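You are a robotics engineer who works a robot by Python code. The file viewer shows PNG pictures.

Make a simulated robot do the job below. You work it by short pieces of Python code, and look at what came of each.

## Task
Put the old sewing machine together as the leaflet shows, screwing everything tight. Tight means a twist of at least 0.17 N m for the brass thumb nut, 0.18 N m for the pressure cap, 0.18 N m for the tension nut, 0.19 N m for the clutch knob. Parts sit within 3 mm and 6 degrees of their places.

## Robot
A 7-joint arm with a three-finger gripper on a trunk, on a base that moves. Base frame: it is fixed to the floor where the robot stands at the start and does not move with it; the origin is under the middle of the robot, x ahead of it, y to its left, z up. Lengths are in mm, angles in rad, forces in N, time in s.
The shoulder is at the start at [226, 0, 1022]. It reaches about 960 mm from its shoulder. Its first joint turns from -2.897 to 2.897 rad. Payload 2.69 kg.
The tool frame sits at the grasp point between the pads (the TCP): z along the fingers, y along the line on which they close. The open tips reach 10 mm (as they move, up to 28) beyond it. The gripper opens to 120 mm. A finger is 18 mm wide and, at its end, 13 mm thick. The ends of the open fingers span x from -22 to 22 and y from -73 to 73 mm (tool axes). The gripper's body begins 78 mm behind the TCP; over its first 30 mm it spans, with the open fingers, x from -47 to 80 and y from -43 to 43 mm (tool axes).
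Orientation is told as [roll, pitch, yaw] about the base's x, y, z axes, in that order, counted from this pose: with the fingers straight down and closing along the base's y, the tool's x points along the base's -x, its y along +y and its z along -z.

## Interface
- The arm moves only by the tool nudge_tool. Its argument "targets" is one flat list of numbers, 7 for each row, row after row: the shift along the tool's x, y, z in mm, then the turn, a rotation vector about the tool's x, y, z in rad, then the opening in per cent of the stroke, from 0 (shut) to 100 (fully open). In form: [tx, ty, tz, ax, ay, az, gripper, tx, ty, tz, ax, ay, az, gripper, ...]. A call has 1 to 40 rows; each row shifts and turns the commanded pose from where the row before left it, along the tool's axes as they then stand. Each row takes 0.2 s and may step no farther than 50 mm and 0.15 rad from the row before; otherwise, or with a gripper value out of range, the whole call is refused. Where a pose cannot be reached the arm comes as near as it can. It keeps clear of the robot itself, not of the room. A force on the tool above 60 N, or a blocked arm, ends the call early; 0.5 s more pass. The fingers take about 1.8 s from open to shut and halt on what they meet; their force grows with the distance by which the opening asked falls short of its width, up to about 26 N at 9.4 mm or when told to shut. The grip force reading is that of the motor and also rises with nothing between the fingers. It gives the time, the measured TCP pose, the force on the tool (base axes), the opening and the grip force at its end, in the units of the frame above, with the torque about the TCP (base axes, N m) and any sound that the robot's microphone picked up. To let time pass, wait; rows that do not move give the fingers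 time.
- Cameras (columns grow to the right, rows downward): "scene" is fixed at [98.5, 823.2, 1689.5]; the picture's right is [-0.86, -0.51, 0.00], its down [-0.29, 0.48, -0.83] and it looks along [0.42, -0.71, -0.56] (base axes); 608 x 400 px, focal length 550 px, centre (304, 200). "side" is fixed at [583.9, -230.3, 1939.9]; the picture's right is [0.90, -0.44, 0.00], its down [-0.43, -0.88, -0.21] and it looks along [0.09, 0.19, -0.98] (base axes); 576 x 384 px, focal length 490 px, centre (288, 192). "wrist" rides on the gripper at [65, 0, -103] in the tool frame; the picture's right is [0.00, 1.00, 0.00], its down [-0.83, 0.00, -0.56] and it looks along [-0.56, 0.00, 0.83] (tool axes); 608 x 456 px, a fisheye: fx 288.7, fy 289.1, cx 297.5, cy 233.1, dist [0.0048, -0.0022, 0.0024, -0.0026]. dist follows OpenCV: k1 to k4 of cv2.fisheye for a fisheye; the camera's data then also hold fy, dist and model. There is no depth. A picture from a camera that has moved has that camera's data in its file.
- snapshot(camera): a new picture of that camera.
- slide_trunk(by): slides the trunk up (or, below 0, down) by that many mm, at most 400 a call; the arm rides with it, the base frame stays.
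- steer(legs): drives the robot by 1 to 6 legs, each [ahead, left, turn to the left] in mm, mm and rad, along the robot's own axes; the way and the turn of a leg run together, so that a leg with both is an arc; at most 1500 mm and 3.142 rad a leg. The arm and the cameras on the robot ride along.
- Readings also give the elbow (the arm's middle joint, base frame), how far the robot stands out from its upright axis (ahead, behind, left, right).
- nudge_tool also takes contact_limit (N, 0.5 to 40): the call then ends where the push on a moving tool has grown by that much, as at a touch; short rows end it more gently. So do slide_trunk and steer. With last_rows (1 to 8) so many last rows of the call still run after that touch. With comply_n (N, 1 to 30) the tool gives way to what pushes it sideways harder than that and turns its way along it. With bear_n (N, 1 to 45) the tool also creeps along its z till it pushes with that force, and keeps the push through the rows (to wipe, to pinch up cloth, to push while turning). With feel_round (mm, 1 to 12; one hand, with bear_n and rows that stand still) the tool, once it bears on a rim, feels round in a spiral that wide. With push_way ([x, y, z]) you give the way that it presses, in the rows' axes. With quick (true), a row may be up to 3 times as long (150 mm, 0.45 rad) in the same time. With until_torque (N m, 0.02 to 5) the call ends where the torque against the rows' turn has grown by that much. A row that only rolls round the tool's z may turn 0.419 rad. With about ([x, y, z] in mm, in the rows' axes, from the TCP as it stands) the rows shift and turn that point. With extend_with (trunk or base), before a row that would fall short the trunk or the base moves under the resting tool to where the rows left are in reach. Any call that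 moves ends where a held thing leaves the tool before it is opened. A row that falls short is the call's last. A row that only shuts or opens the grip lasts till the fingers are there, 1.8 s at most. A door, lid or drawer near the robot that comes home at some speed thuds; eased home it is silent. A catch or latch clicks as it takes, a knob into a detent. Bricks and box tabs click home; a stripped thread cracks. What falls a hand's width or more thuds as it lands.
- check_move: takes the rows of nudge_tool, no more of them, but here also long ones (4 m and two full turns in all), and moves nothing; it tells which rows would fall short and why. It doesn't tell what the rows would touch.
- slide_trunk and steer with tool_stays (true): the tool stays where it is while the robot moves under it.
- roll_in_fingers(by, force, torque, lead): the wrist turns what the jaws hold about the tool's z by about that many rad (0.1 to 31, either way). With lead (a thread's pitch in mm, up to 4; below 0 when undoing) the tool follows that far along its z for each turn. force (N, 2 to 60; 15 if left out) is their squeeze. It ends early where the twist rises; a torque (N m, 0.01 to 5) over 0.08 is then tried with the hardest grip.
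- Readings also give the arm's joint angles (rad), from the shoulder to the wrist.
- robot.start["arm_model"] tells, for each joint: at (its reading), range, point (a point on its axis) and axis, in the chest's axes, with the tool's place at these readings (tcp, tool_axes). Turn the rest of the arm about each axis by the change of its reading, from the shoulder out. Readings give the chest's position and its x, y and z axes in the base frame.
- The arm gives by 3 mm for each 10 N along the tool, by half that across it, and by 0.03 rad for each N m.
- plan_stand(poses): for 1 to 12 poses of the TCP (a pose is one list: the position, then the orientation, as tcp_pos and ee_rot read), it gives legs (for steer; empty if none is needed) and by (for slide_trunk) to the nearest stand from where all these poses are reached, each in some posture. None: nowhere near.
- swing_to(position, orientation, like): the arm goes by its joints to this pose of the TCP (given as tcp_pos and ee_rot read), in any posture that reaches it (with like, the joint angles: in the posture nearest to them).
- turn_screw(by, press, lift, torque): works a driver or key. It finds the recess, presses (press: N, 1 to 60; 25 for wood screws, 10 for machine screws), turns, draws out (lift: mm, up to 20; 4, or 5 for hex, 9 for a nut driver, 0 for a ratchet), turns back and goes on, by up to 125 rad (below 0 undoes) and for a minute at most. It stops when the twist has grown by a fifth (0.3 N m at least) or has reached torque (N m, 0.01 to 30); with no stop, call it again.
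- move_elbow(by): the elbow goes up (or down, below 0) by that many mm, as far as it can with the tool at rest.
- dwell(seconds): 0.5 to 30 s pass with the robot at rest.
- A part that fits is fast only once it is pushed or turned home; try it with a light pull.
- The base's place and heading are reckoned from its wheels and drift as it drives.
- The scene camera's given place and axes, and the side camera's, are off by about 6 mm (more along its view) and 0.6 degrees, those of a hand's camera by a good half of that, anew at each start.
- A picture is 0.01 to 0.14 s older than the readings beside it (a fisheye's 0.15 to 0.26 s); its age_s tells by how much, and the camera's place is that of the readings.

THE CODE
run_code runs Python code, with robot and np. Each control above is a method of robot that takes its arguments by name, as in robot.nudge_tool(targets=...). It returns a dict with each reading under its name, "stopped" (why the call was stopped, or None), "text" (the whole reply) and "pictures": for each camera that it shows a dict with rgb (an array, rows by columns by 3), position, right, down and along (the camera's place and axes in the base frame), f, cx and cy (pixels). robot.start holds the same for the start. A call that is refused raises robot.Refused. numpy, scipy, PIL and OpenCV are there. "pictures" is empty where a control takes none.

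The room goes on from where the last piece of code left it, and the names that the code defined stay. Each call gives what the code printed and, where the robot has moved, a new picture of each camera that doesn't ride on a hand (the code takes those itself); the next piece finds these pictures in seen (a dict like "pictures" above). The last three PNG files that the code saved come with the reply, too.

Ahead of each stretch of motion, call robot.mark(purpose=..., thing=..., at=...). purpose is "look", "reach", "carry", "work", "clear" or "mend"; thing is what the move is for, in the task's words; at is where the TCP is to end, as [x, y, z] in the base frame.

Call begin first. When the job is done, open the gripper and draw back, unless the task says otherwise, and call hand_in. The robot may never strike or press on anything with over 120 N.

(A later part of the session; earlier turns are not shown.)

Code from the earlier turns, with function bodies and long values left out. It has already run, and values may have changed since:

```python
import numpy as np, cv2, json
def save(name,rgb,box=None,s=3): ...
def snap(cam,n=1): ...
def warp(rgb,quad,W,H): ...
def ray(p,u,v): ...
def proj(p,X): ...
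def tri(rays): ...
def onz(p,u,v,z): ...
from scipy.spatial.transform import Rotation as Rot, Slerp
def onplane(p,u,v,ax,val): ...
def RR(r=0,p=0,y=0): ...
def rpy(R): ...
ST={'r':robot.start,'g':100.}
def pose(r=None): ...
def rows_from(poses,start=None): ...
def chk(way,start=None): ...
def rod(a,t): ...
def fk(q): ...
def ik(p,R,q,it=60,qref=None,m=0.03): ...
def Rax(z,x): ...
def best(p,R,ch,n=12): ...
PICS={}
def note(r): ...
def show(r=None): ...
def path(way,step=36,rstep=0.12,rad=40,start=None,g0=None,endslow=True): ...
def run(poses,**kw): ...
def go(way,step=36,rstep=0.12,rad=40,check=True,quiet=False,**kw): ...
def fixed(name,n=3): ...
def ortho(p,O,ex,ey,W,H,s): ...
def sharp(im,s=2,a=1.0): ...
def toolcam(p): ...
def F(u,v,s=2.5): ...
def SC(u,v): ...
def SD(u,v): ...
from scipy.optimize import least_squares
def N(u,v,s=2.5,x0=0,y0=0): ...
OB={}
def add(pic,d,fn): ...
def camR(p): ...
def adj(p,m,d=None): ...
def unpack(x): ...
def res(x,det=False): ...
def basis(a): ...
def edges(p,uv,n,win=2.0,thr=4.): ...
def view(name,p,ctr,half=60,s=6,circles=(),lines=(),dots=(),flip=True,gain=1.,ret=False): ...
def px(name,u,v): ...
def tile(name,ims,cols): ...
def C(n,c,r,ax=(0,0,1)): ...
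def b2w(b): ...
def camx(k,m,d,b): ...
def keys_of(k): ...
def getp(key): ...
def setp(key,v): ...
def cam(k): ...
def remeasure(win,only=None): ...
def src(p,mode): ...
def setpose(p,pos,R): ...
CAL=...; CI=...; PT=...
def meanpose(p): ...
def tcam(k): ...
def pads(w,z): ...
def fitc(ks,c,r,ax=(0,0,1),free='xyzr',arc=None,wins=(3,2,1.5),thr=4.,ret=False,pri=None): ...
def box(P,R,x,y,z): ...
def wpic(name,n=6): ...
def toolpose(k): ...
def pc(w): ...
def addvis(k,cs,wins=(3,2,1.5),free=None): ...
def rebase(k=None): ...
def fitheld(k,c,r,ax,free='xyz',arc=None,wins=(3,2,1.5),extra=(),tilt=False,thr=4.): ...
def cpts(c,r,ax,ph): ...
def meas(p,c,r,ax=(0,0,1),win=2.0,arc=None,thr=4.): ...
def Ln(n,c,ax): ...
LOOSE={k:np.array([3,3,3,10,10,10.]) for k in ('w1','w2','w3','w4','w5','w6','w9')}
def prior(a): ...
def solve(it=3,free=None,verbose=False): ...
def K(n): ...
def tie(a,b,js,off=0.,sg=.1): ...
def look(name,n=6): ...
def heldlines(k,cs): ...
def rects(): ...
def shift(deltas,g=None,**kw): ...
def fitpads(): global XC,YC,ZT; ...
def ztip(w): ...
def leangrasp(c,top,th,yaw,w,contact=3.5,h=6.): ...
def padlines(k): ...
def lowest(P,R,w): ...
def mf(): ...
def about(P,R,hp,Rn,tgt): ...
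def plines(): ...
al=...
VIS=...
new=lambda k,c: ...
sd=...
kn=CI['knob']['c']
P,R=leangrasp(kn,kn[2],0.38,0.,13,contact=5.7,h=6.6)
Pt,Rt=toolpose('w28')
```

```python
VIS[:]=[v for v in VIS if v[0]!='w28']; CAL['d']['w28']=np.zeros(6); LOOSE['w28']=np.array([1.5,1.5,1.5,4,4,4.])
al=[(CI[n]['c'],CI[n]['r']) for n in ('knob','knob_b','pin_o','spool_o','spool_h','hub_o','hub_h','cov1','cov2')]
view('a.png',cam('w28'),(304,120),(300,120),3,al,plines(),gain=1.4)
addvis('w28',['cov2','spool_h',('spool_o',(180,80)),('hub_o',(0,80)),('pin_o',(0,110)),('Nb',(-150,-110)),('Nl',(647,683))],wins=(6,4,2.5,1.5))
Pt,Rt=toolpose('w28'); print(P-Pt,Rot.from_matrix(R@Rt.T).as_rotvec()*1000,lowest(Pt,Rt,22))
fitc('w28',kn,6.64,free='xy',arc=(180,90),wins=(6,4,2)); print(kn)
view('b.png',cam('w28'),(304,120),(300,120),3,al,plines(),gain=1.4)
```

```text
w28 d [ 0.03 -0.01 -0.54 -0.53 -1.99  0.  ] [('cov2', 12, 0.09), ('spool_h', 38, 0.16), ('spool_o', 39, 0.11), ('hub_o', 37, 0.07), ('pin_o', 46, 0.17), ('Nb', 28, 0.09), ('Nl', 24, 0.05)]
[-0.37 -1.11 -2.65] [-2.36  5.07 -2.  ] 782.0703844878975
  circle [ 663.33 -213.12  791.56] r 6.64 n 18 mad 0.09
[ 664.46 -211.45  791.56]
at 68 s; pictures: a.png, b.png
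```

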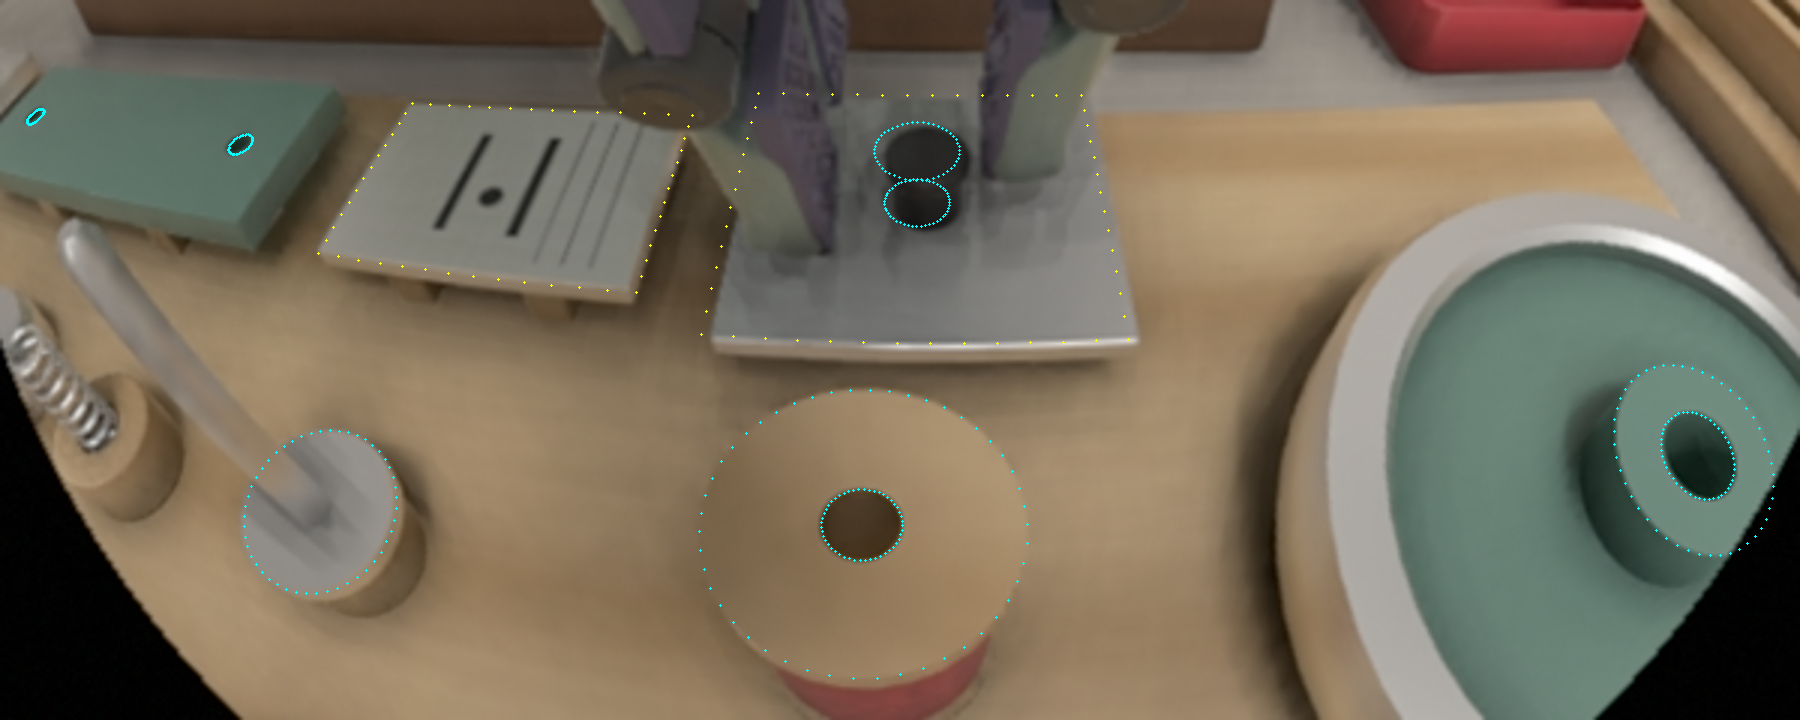

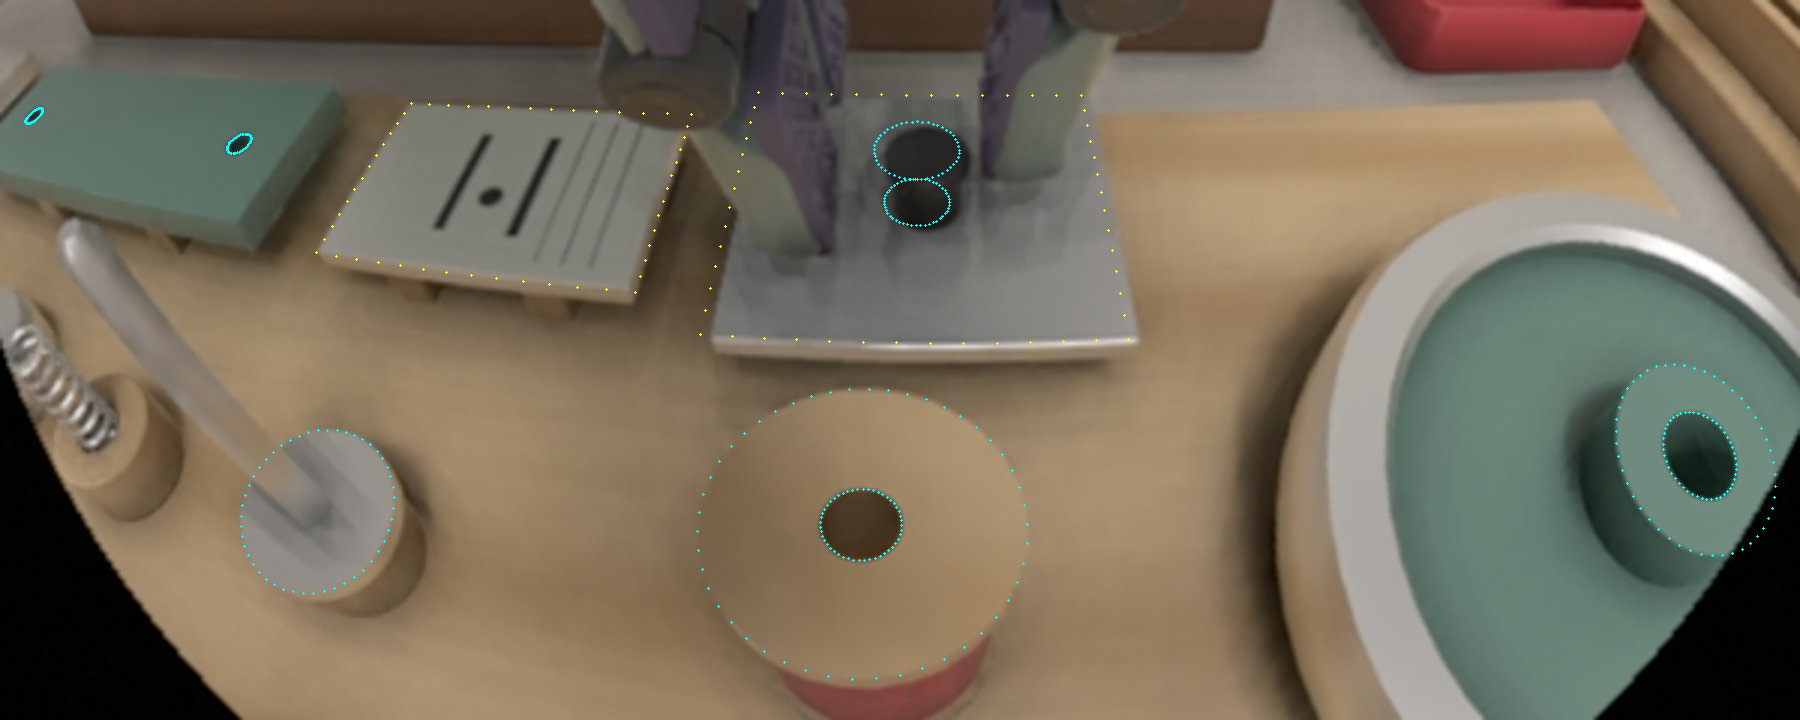

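```python
kn2=np.array([663.33,-213.12,791.56]); print(Rt.T@(kn2-Pt))
P2,R2=leangrasp(kn2,kn2[2],0.38,0.,13,contact=4.2,h=7.0); print(P2-Pt,lowest(P2,R2,13))
# the commanded pose is still P (pressed in by the contact)
G=pc(6)
r=run([(P2+[0,0,1.6],R2,pc(23)),(P2+[0,0,1.],R2,pc(17)),(P2,R2,G),(P2,R2,G),(P2,R2,G)]); show(r)
look('w29'); print(mf())
Pt,Rt=toolpose('w29')
hc,ha,cs=fitheld('w29',Rt.T@(kn2-Pt),6.64,Rt.T@[0,0,1.],free='xy',arc=(180,60),extra=[(-11.8,5.38,(0,60))],wins=(4,3,2))
shift([(0,0,2),(0,0,4),(0,0,4)])
look('w30'); print(mf())
hc,ha,cs=fitheld('w30',hc,6.64,ha,free='xy',arc=(180,60),extra=[(-11.8,5.38,(0,60))],wins=(4,3,2))
tile('a.png',[view('x',tcam(k),hc,(85,80),5,cs,gain=1.5,ret=True) for k in ('w29','w30')],2)
```

```text
[ 6.78 -2.67 20.54]
[-1.1  -2.78 -0.99] 781.9956387230869
t 69.3 tcp [659.2, -212.4, 814.5] rot [0.003, -0.385, 0.003] F [0.9, -0.2, 2.3] T [-0.02, 0.03, 0.02] w 14.2 gf 20.1 stop None
   q [-0.515, 1.756, 1.642, 2.142, 1.84, 1.442, 1.471] elb [551.8, 146.8, 1084.7] chest [125.1, -0.2, 1020.8]
    ['mean force: [-0.03, 0.3, 2.46]', "joints allow a turn about the tool's z of: [1.571, -4.712]"]
[0.28 0.06 2.7 ]
  held [ 5.77  0.14 22.41] r 6.64 axis [-37.56   0.27 -92.68] n 20 mad 0.07
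t 70.9 tcp [661.3, -211.3, 821.8] rot [0.004, -0.385, 0.002] F [0.4, -0.5, -1.4] T [-0.02, 0.04, 0.01] w 14.2 gf 19.9 stop None
   q [-0.52, 1.768, 1.623, 2.14, 1.817, 1.449, 1.482] elb [552.8, 144.9, 1091.6] chest [125.3, -0.2, 1020.8]
    ["joints allow a turn about the tool's z of: [1.571, -4.712]"]
[-0.29  0.29 -0.77]
  held [ 5.76  0.14 22.41] r 6.64 axis [-37.56   0.27 -92.68] n 20 mad 0.07
at 71 s; pictures: scene, side, a.png
```

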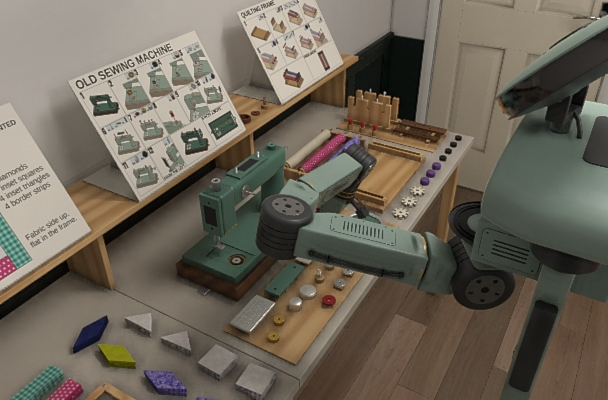

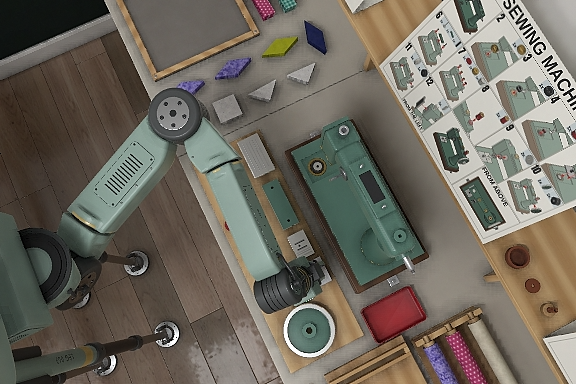

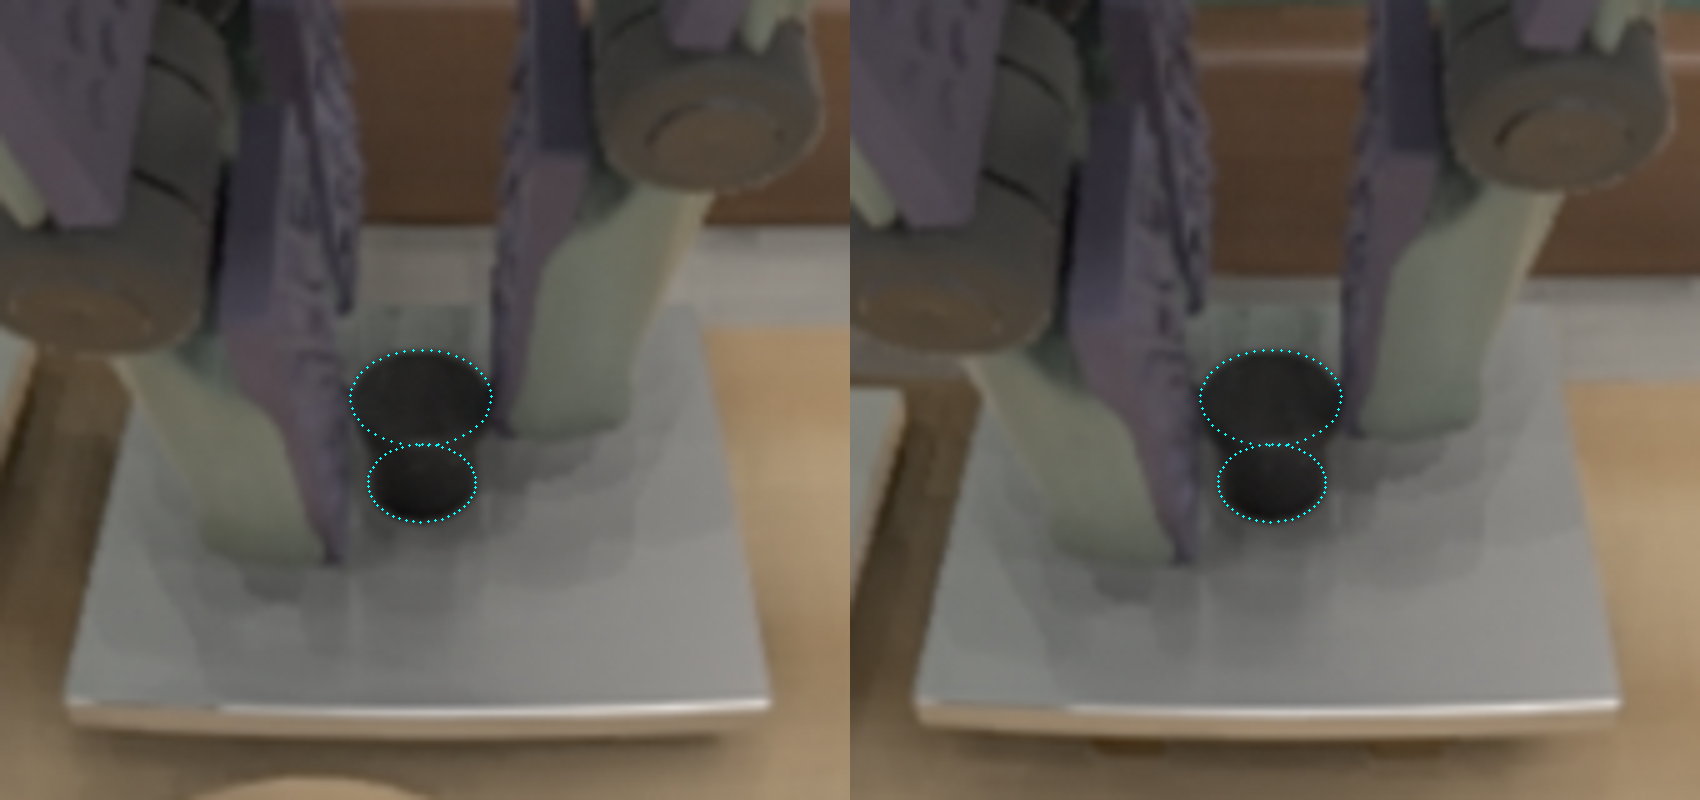

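```python
def fitbody(p,segs,circs,P,R,sp=(3,3,3),sr=(30,30,30),wins=(4,2.5,1.5),thr=2.5,quiet=False):
    """segs: (a,b) in the body's frame; circs: (c,r,axis,arc). Priors sp (mm, p's frame) and sr (mrad, body axes)"""
    P0=np.array(P,float); R0_=R.copy(); v=np.zeros(6)
    def T(v): return P0+v[:3],R0_@Rot.from_rotvec(v[3:]/1000).as_matrix()
    for win in wins:
        Pc,Rc=T(v); X=[];E=[];Nn=[];Wt=[]
        for a,b in segs:
            a=np.array(a,float);b=np.array(b,float); L=np.linalg.norm(proj(p,Pc+Rc@a)-proj(p,Pc+Rc@b)); t=np.linspace(0,1,int(np.clip(L/2,5,40)))[:,None]
            x=a+t*(b-a); uv=proj(p,Pc+x@Rc.T); tg=proj(p,Pc+(x+(b-a)*1e-3)@Rc.T)-uv; tg/=np.linalg.norm(tg,axis=1)[:,None]; n=np.c_[tg[:,1],-tg[:,0]]
            e,ok,_=edges(p,uv,n,win,thr); X.append(x[ok]);E.append(e[ok]);Nn.append(n[ok]);Wt.append(np.full(ok.sum(),1/max(1,np.sqrt(ok.sum()/6))))
        for c,r,ax,arc in circs:
            cw=Pc+Rc@np.array(c,float); aw=Rc@np.array(ax,float); ph,e,n=meas(p,cw,r,aw,win,arc)
            X.append((cpts(cw,r,aw,ph)-Pc)@Rc);E.append(e);Nn.append(n);Wt.append(np.full(len(ph),1/max(1,np.sqrt(len(ph)/12))))
        lens=[len(x) for x in X]; X,E,Nn,Wt=np.vstack(X),np.vstack(E),np.vstack(Nn),np.concatenate(Wt)
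        def rr(v):
            Pc,Rc=T(v); return ((proj(p,Pc+X@Rc.T)-E)*Nn).sum(1)
        def f(v):
            r=rr(v); return np.r_[np.sign(r)*.45*np.sqrt(np.log1p((r/.45)**2))*Wt/.25,v[:3]/sp,v[3:]/sr]
        v=least_squares(f,v).x
    r=rr(v); parts=np.split(r,np.cumsum(lens)[:-1])
    if not quiet: print('  body shift',v[:3],'turn mrad',v[3:],'res',[(len(a),round(float(np.median(a)),2)) if len(a) else (0,0) for a in parts])
    return T(v)
def boxl(P,R,hx,hy,z=0): return [[P+R@np.array([a*hx,b*hy,z]) for a,b in ((-1,-1),(-1,1),(1,1),(1,-1),(-1,-1))]]
SSEG=[((-28.2,-29,0),(-28.2,29,0)),((-26,-31,0),(24,-31,0)),((-26,31,0),(5,31,0)),((28.1,-5,0),(28.1,5,0)),((-28.2,-29,-3.8),(-28.2,29,-3.8))]
SCIR=[((0,0,11.8),6.64,(0,0,1),(180,60)),((0,0,0),5.38,(0,0,1),(0,60))]
Pb,Rb=fitbody(tcam('w30'),SSEG[:4],SCIR,hc-11.8*ha,Rt.T@np.eye(3),sr=(6,6,30)); print(Pb,Pb+11.8*Rb[:,2])
view('a.png',tcam('w30'),hc,(85,80),7,[(Pb+11.8*Rb[:,2],6.64,Rb[:,2])],boxl(Pb,Rb,28.15,31)+boxl(Pb,Rb,28.15,31,-3.8),gain=1.5)
zb=CI['Lback']['c'][2]; yc=(CI['Lrecl']['c'][1]+CI['Lrecr']['c'][1])/2; xf=CI['Lrecf']['c'][0]
tgt=np.array([xf+1.0+28.15,yc,zb]); R=Rb.T; Pg=tgt-R@Pb; print(tgt,Pg,rpy(R))
robot.mark(purpose='carry',thing='slide plate',at=list(Pg))
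addvis('w30',['cov2','spool_h',('spool_o',(180,80)),('hub_o',(0,80)),('pin_o',(0,110)),('Nb',(-150,-110)),('Nl',(647,683))],wins=(5,2.5,1.5)); rebase('w30'); P0,R0_=ST['cmd']
go([(P0+[0,0,62],R0_,G),(Pg+[-75,-10,32],R,G),(Pg+[-14,0,16],R,G),(Pg+[-1,0,9],R,G)],rad=45)
look('w31'); Pt,Rt=toolpose('w31'); print(Pt-Pg)
view('b.png',cam('w31'),tgt+[10,0,15],(140,120),5,[],rects()+boxl(Pt+Rt@Pb,Rt@Rb,28.15,31),gain=1.6)
```

```text
body shift [ 0.4   0.06 -0.92] turn mrad [0.25 2.6  9.2 ] res [(40, 0.1), (34, 0.06), (24, -0.09), (8, 0.0), (11, -0.08), (9, -0.05)]
[10.59  0.16 32.42] [ 6.13  0.19 21.5 ]
[780.2    8.77 822.11] [777.76   8.53 856.13] [ 0.   -0.39 -0.01]
w30 d [-0.05 -0.35  0.82 -0.4  -0.5  -1.75] [('cov2', 12, 0.07), ('spool_h', 34, 0.12), ('spool_o', 33, 0.09), ('hub_o', 38, 0.06), ('pin_o', 41, 0.16), ('Nb', 27, 0.07), ('Nl', 24, 0.05)]
t 74.2 tcp [777.9, 8.4, 863.3] rot [0.001, -0.384, -0.007] F [0.0, -0.6, -0.6] T [0.0, -0.02, 0.02] w 14.2 gf 20.0 stop None
   q [-0.995, 1.73, 1.518, 1.93, 1.721, 1.342, 2.169] elb [449.7, 279.2, 1077.9] chest [125.5, 0.6, 1019.5]
    ["joints allow a turn about the tool's z of: [0.698, -5.411]"]
   err [ 1.14 -0.13 -1.83] [-1.48  3.66 -1.25]
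[-0.18 -0.3   7.07]
at 75 s; pictures: scene, side, a.png, b.png
```

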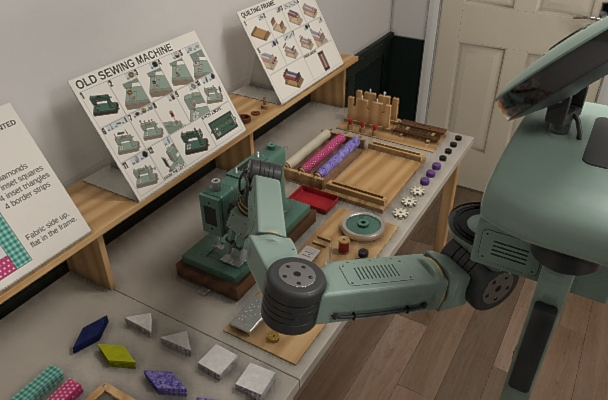

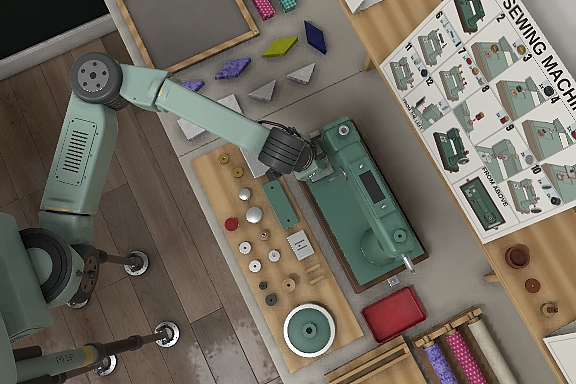

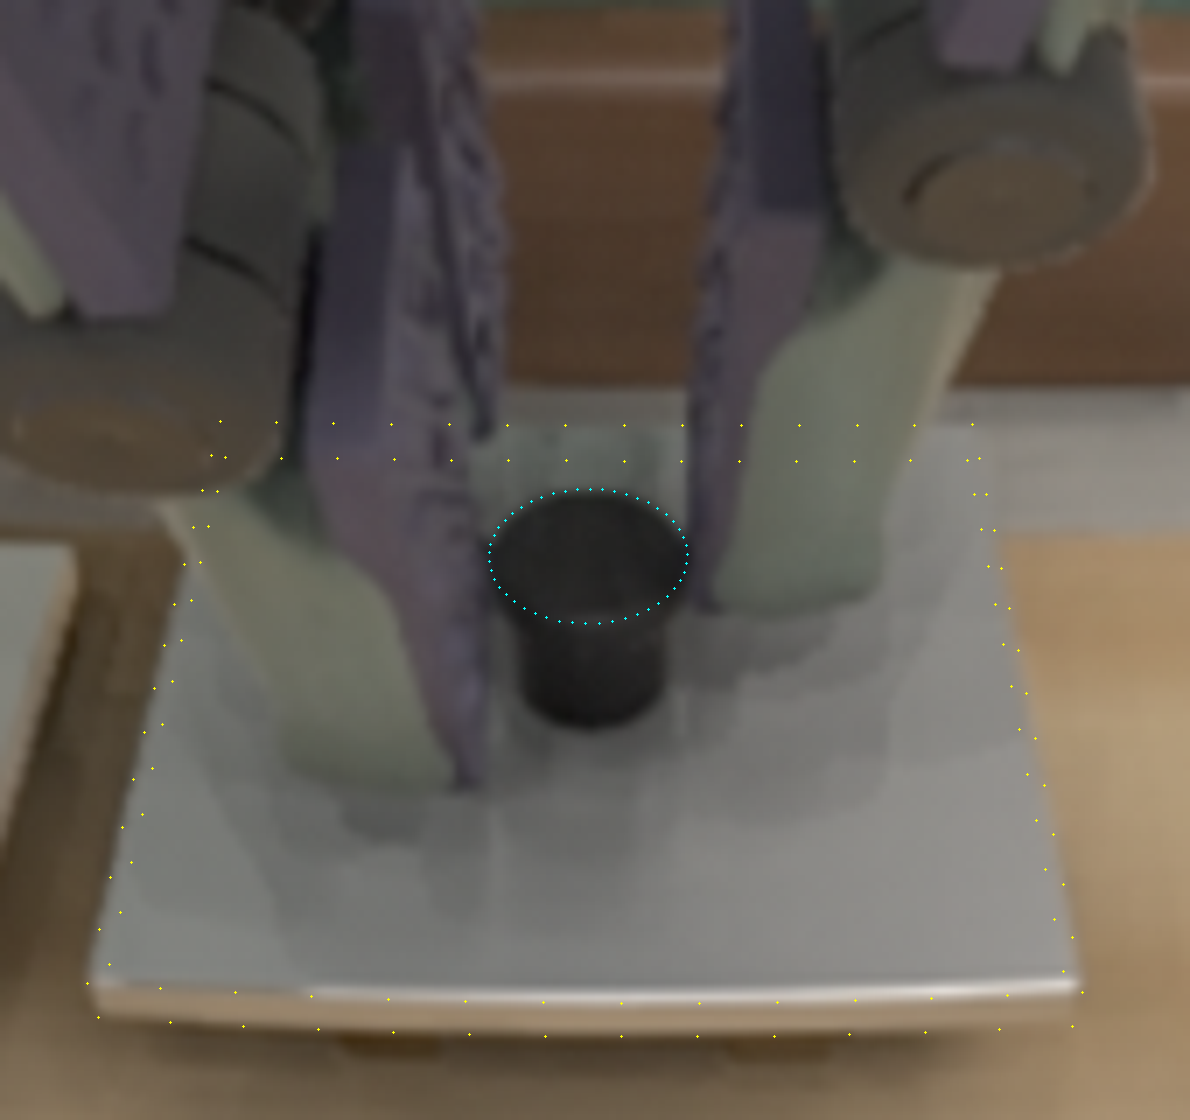

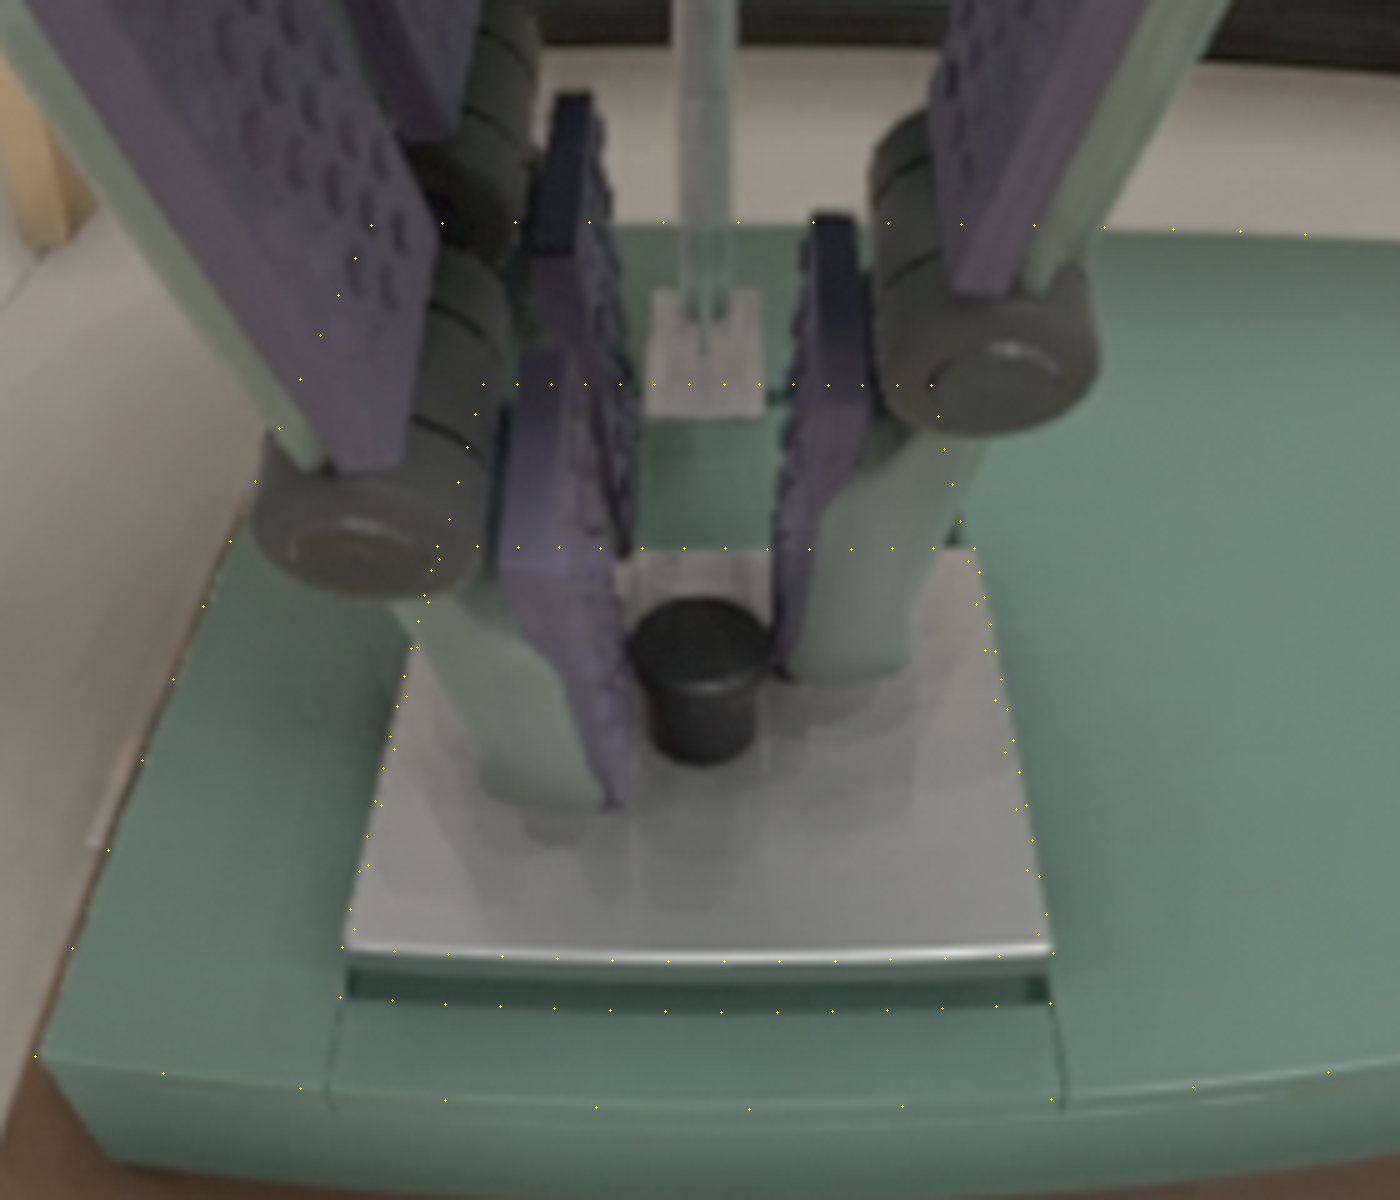

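```python
add('w31',{'footl':(643,414),'footr':(766,414),'recfl':(346,999),'recfr':(1050,1002),'bedc':(37,1057)},lambda u,v:px('b.png',u,v))
addvis('w31',[('Lrecf',(-20,38)),('Lleft',(745,790)),('Lback',[(-135,-75),(13,22),(-12,-3)])],wins=(3,2,1.5))
Pb,Rb=fitbody(tcam('w31'),SSEG[:4],SCIR,Pb,Rb,sp=(.5,1,.5),sr=(6,6,30))
Pt,Rt=toolpose('w31'); e=Pt+Rt@Pb-tgt; er=Rot.from_matrix(Rt@Rb).as_rotvec(); print(e,er*1000)
rebase('w31'); R=Rb.T; Pg=tgt-R@Pb
r=run([(Pg+[0.3,0,6],R,G)]+[(Pg+[0.3,0,z],R,G) for z in (4.5,3.5,2.5,1.5,.5,-.5,-1.5,-2.5)],contact_limit=3.5); show(r)
look('w32'); print(mf())
addvis('w32',[('Lleft',(745,790)),('Lback',[(-135,-75),(13,22),(-12,-3)])],wins=(3,2,1.5))
Pt,Rt=toolpose('w32'); print(Pt+Rt@Pb-tgt)
view('a.png',cam('w32'),tgt+[10,0,10],(130,110),6,[],rects(),gain=1.6)
```

```text
w31 d [ 0.45  0.04 -1.2  -2.88 -3.4   0.69] [('Lrecf', 40, 0.13), ('Lleft', 35, 0.33), ('Lback', 38, 0.11)]
  body shift [ 0.1  -0.01 -0.15] turn mrad [-2.33  1.72 -0.84] res [(40, 0.03), (36, 0.08), (24, -0.14), (8, 0.0), (12, -0.15), (9, -0.06)]
[ 0.35 -0.53  6.3 ] [-6.06  1.83 -1.05]
t 76.6 tcp [776.3, 8.1, 856.4] rot [0.002, -0.384, -0.007] F [-0.6, 0.6, 0.8] T [-0.03, -0.04, -0.01] w 14.2 gf 20.0 stop None
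   q [-0.995, 1.721, 1.531, 1.936, 1.735, 1.333, 2.162] elb [452.8, 278.7, 1075.7] chest [125.4, 0.5, 1019.5]
    ["joints allow a turn about the tool's z of: [0.873, -5.411]"]
[0.11 0.03 1.24]
w32 d [ 0.16 -0.93 -0.22 -1.09 -0.62  0.17] [('Lleft', 35, 0.12), ('Lback', 41, 0.07)]
[-1.42 -1.13  0.06]
at 77 s; pictures: scene, side, a.png
```

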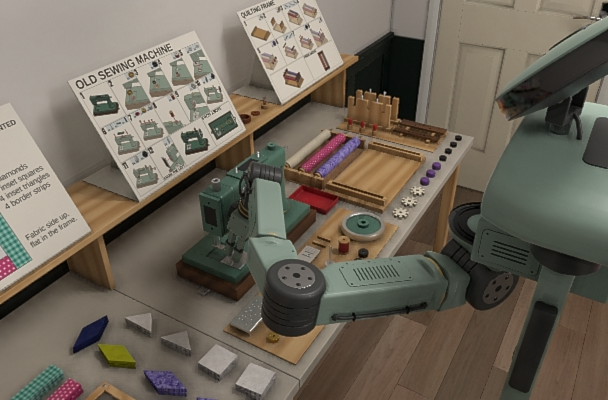

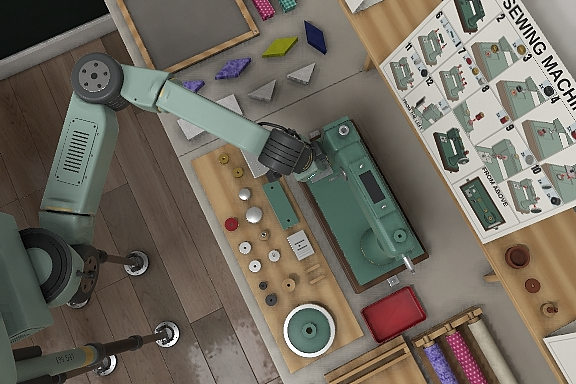

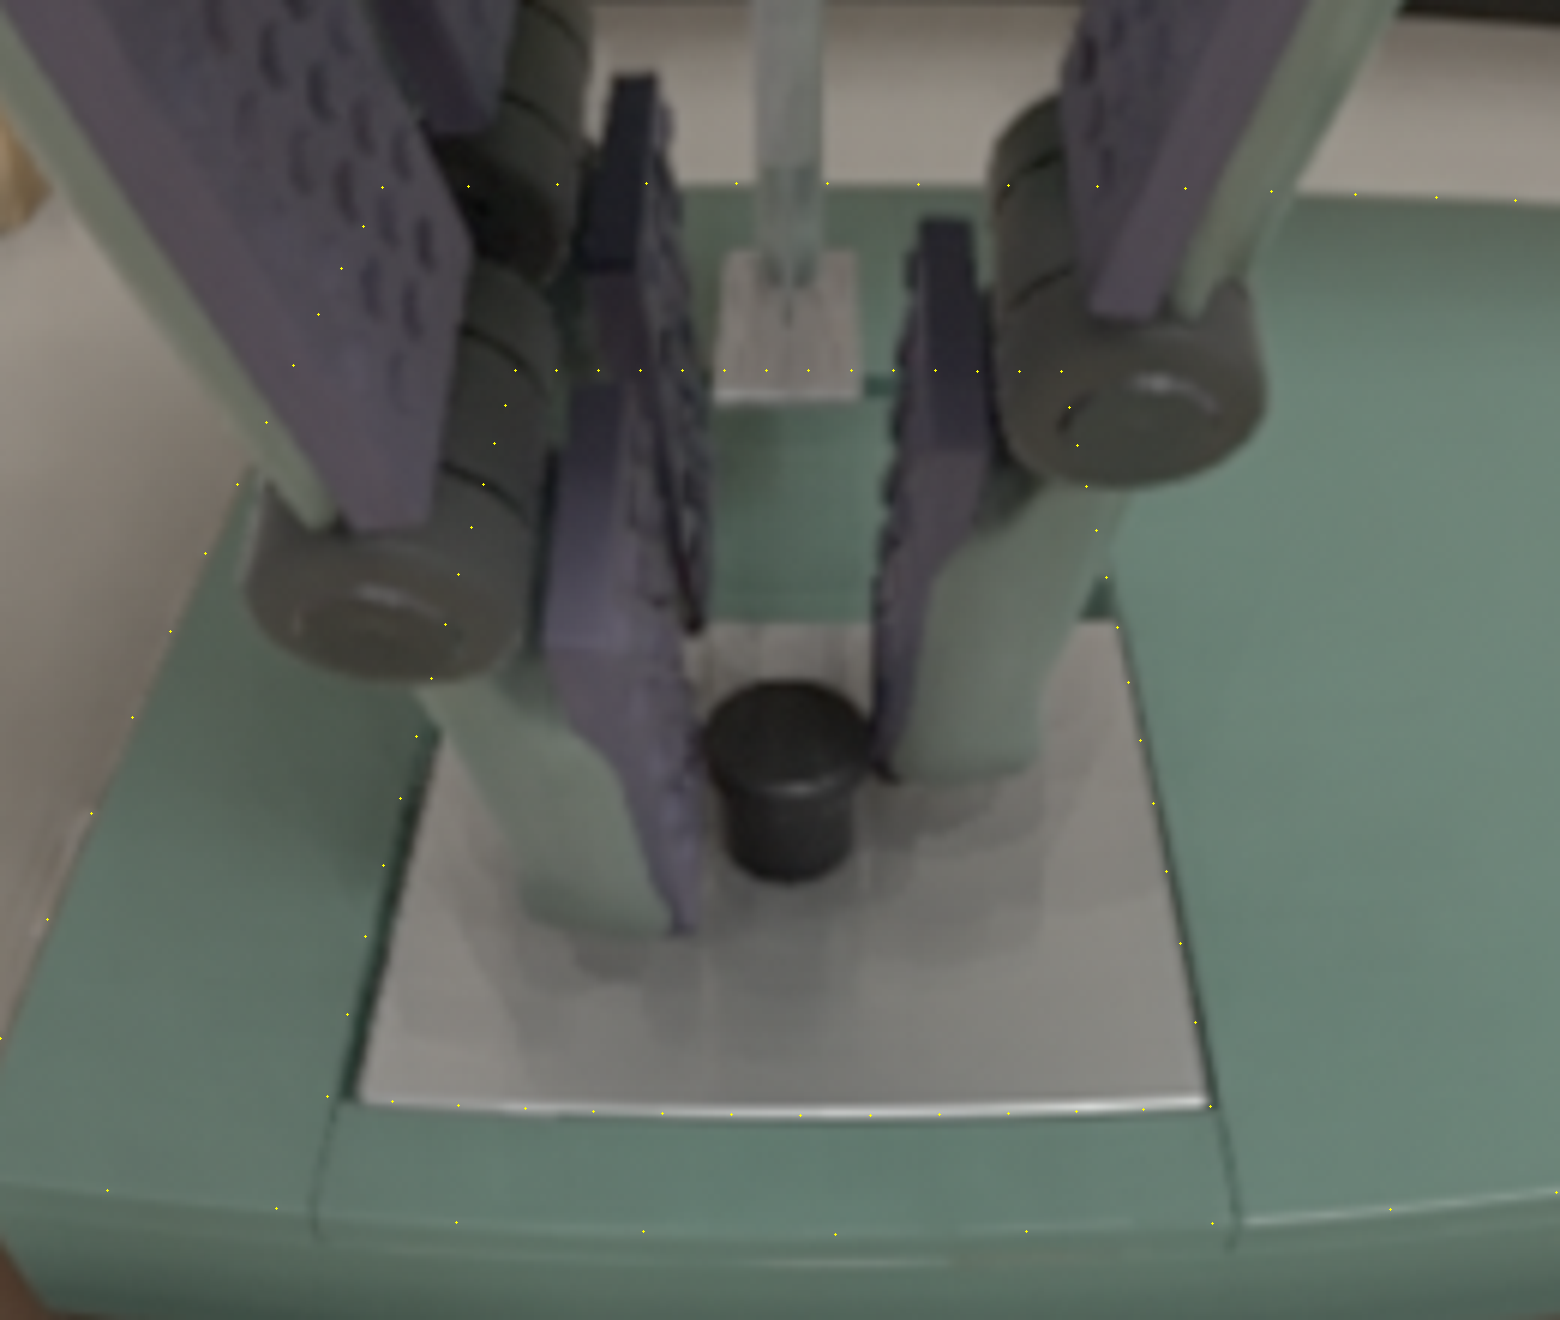

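```python
robot.mark(purpose='clear',thing='slide plate',at=list(ST['cmd'][0]+[-3,0,14]))
shift([(0,0,2.2,G),(0,0,.5,pc(22)),(0,0,.5,pc(24)),(-3,0,10,pc(40))])
look('w33'); print(mf())
view('a.png',cam('w33'),tgt+[20,0,10],(130,110),6,[],rects()+boxl(tgt,np.eye(3),28.15,31),gain=1.6)
print(PT['footl'],PT['footr'],PT['goldl'],PT['goldr'])
```

```text
t 78.5 tcp [773.1, 6.7, 869.3] rot [0.002, -0.384, -0.007] F [0.3, -0.6, 0.3] T [0.02, 0.01, 0.01] w 40.6 gf 0.1 stop None
   q [-1.0, 1.721, 1.501, 1.944, 1.723, 1.361, 2.166] elb [445.0, 278.4, 1077.4] chest [126.3, 0.3, 1021.4]
    ["joints allow a turn about the tool's z of: [0.698, -5.411]"]
[-0.03  0.39  0.15]
[819.    16.   839.57] [820.13   1.73 840.03] [791.95  28.86 905.03] [794.72 -21.32 904.55]
at 79 s; pictures: scene, side, a.png
```

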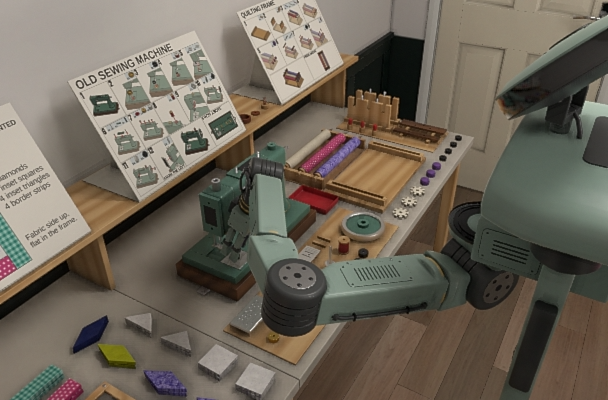

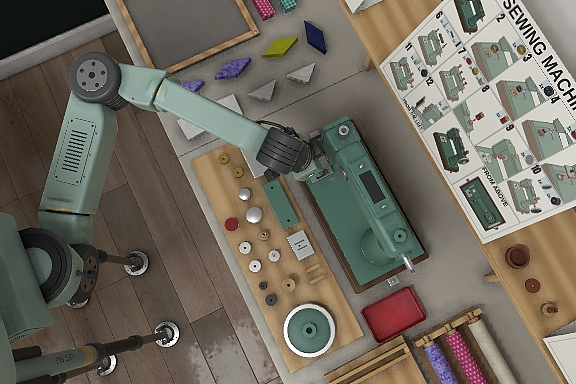

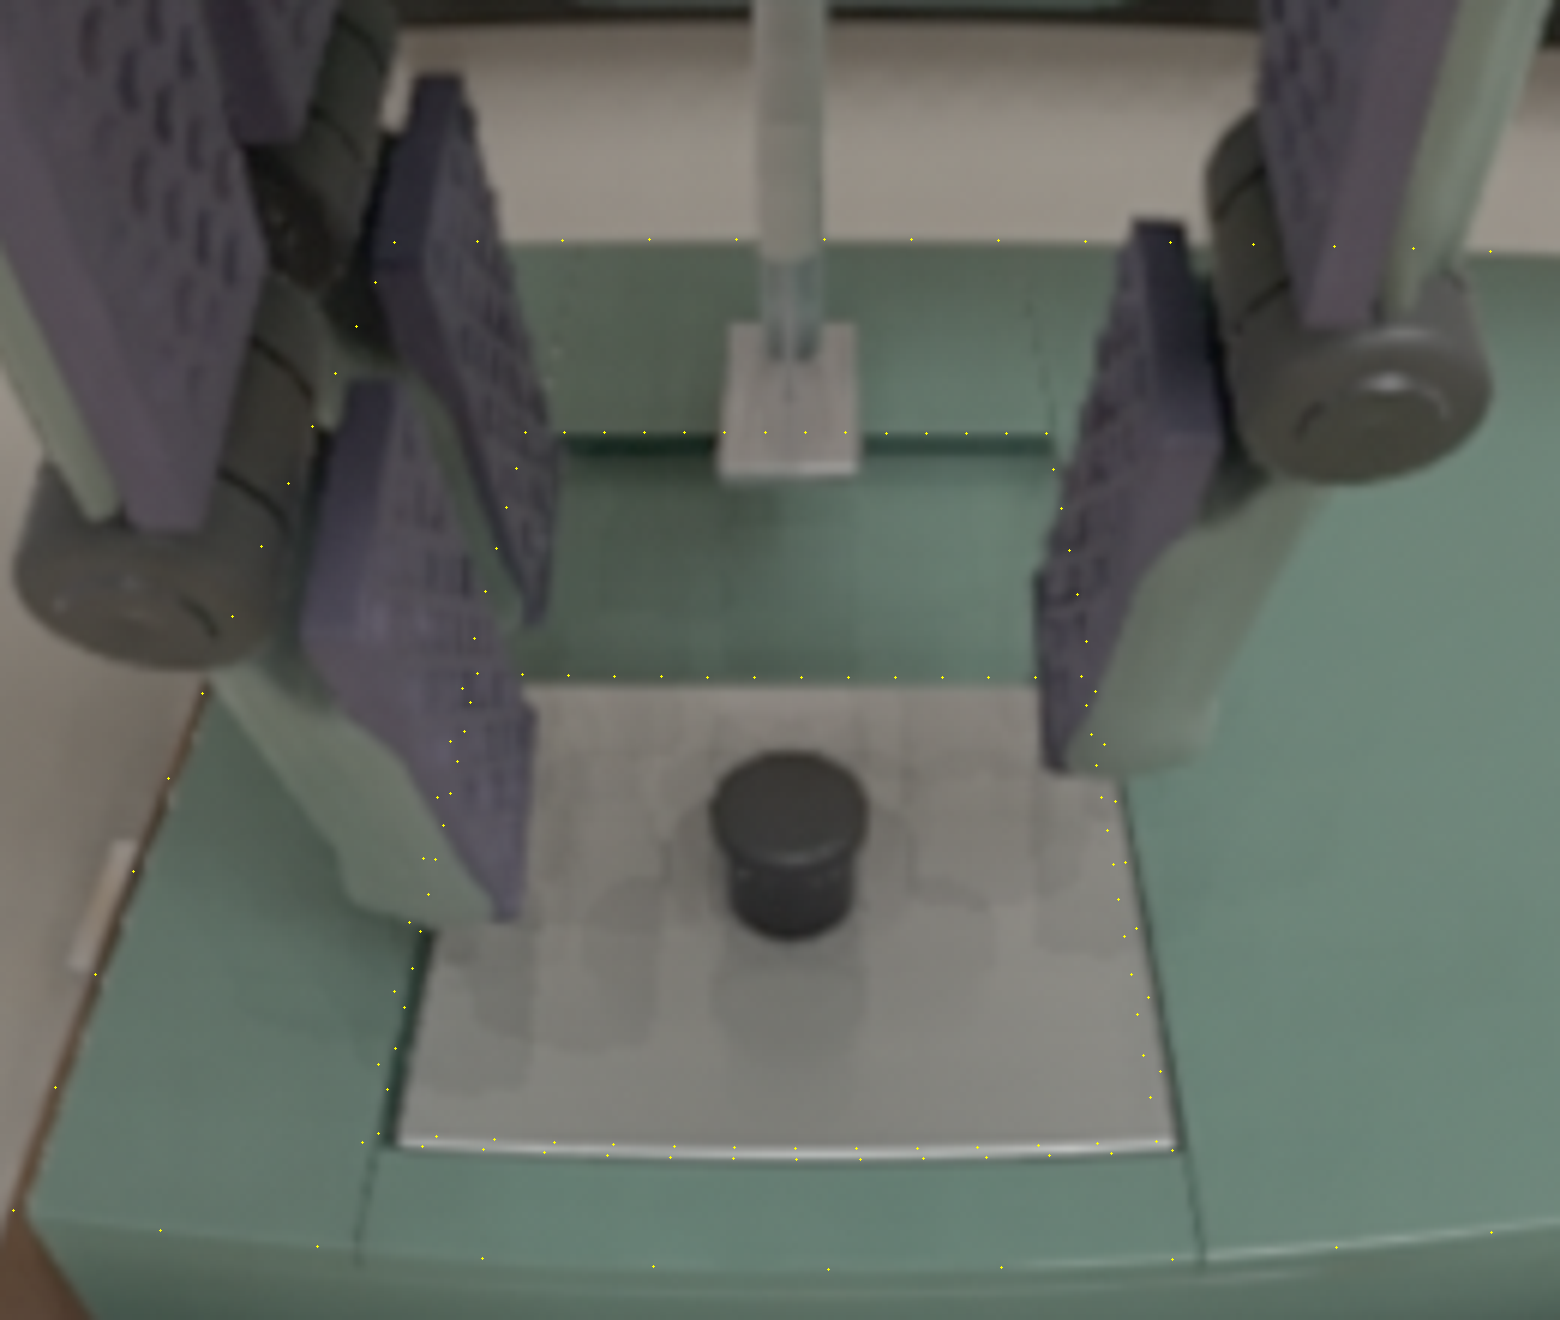

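```python
q=tcam('w5'); print(PICS['w5']['w'])
for n,u,v,x in [('knuckle c',398,607,24),('knuckle outer',353,590,24),('knuckle tipward',400,632,24),('knuckle inner',445,615,24),('prox pad end in',437,578,22),('prox pad base in',388,340,22),('prox pad base out',355,340,22),('prox outer',312,300,22),('prox outer2',372,540,22),('base disc',300,205,26),
  ('th knuckle c',1105,523,11),('th knuckle outer',1153,515,11),('th prox pad end',1075,497,9),('th prox base',1088,248,9),('th prox outer',1153,230,9),('tip outer',515,728,22),('tip',584,742,22),('distal base outer',440,632,22),('pad base',487,625,22)]:
    print(n,onplane(q,*F(u,v),0,x+XC))
save('a.png',PICS['3_scene']['rgb'],(115,40,235,140),10)
p=cam('27_scene') if '27_scene' in PICS else None
fixed('33'); P,R=toolpose('w33')
view('b.png',cam('33_scene'),np.array([780,10,900.]),(60,60),10,lines=[[P+R@np.array(a) for a in [(-24,35,26),(-24,45,-28),(-24,35,-80),(24,35,-80),(24,45,-28),(24,35,26),(-24,35,26)]],[(793.5,41,1005),(793.5,41,898),(853,41,898),(853,41,1005)],[(793.5,-21,1005),(793.5,-21,898),(793.5,41,898)]],gain=1.6)
```

```text
62.0
knuckle c [ 23.31  46.07 -29.51]
knuckle outer [ 23.31  51.02 -33.41]
knuckle tipward [ 23.31  49.24 -22.56]
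knuckle inner [ 23.31  39.8  -27.89]
prox pad end in [ 21.31  39.1  -33.45]
prox pad base in [ 21.31  29.25 -69.48]
prox pad base out [ 21.31  32.4  -69.89]
prox outer [ 21.31  34.67 -74.5 ]
prox outer2 [ 21.31  44.51 -41.43]
base disc [ 25.31  28.55 -84.78]
th knuckle c [ 10.31 -44.86 -30.75]
th knuckle outer [ 10.31 -51.39 -32.77]
th prox pad end [  8.31 -39.97 -33.49]
th prox base [  8.31 -29.97 -69.67]
th prox outer [  8.31 -35.82 -72.61]
tip outer [21.31 46.08 18.21]
tip [21.31 34.11 23.69]
distal base outer [ 21.31  44.87 -19.23]
pad base [ 21.31  36.54 -21.86]
at 79 s; pictures: a.png, b.png
```

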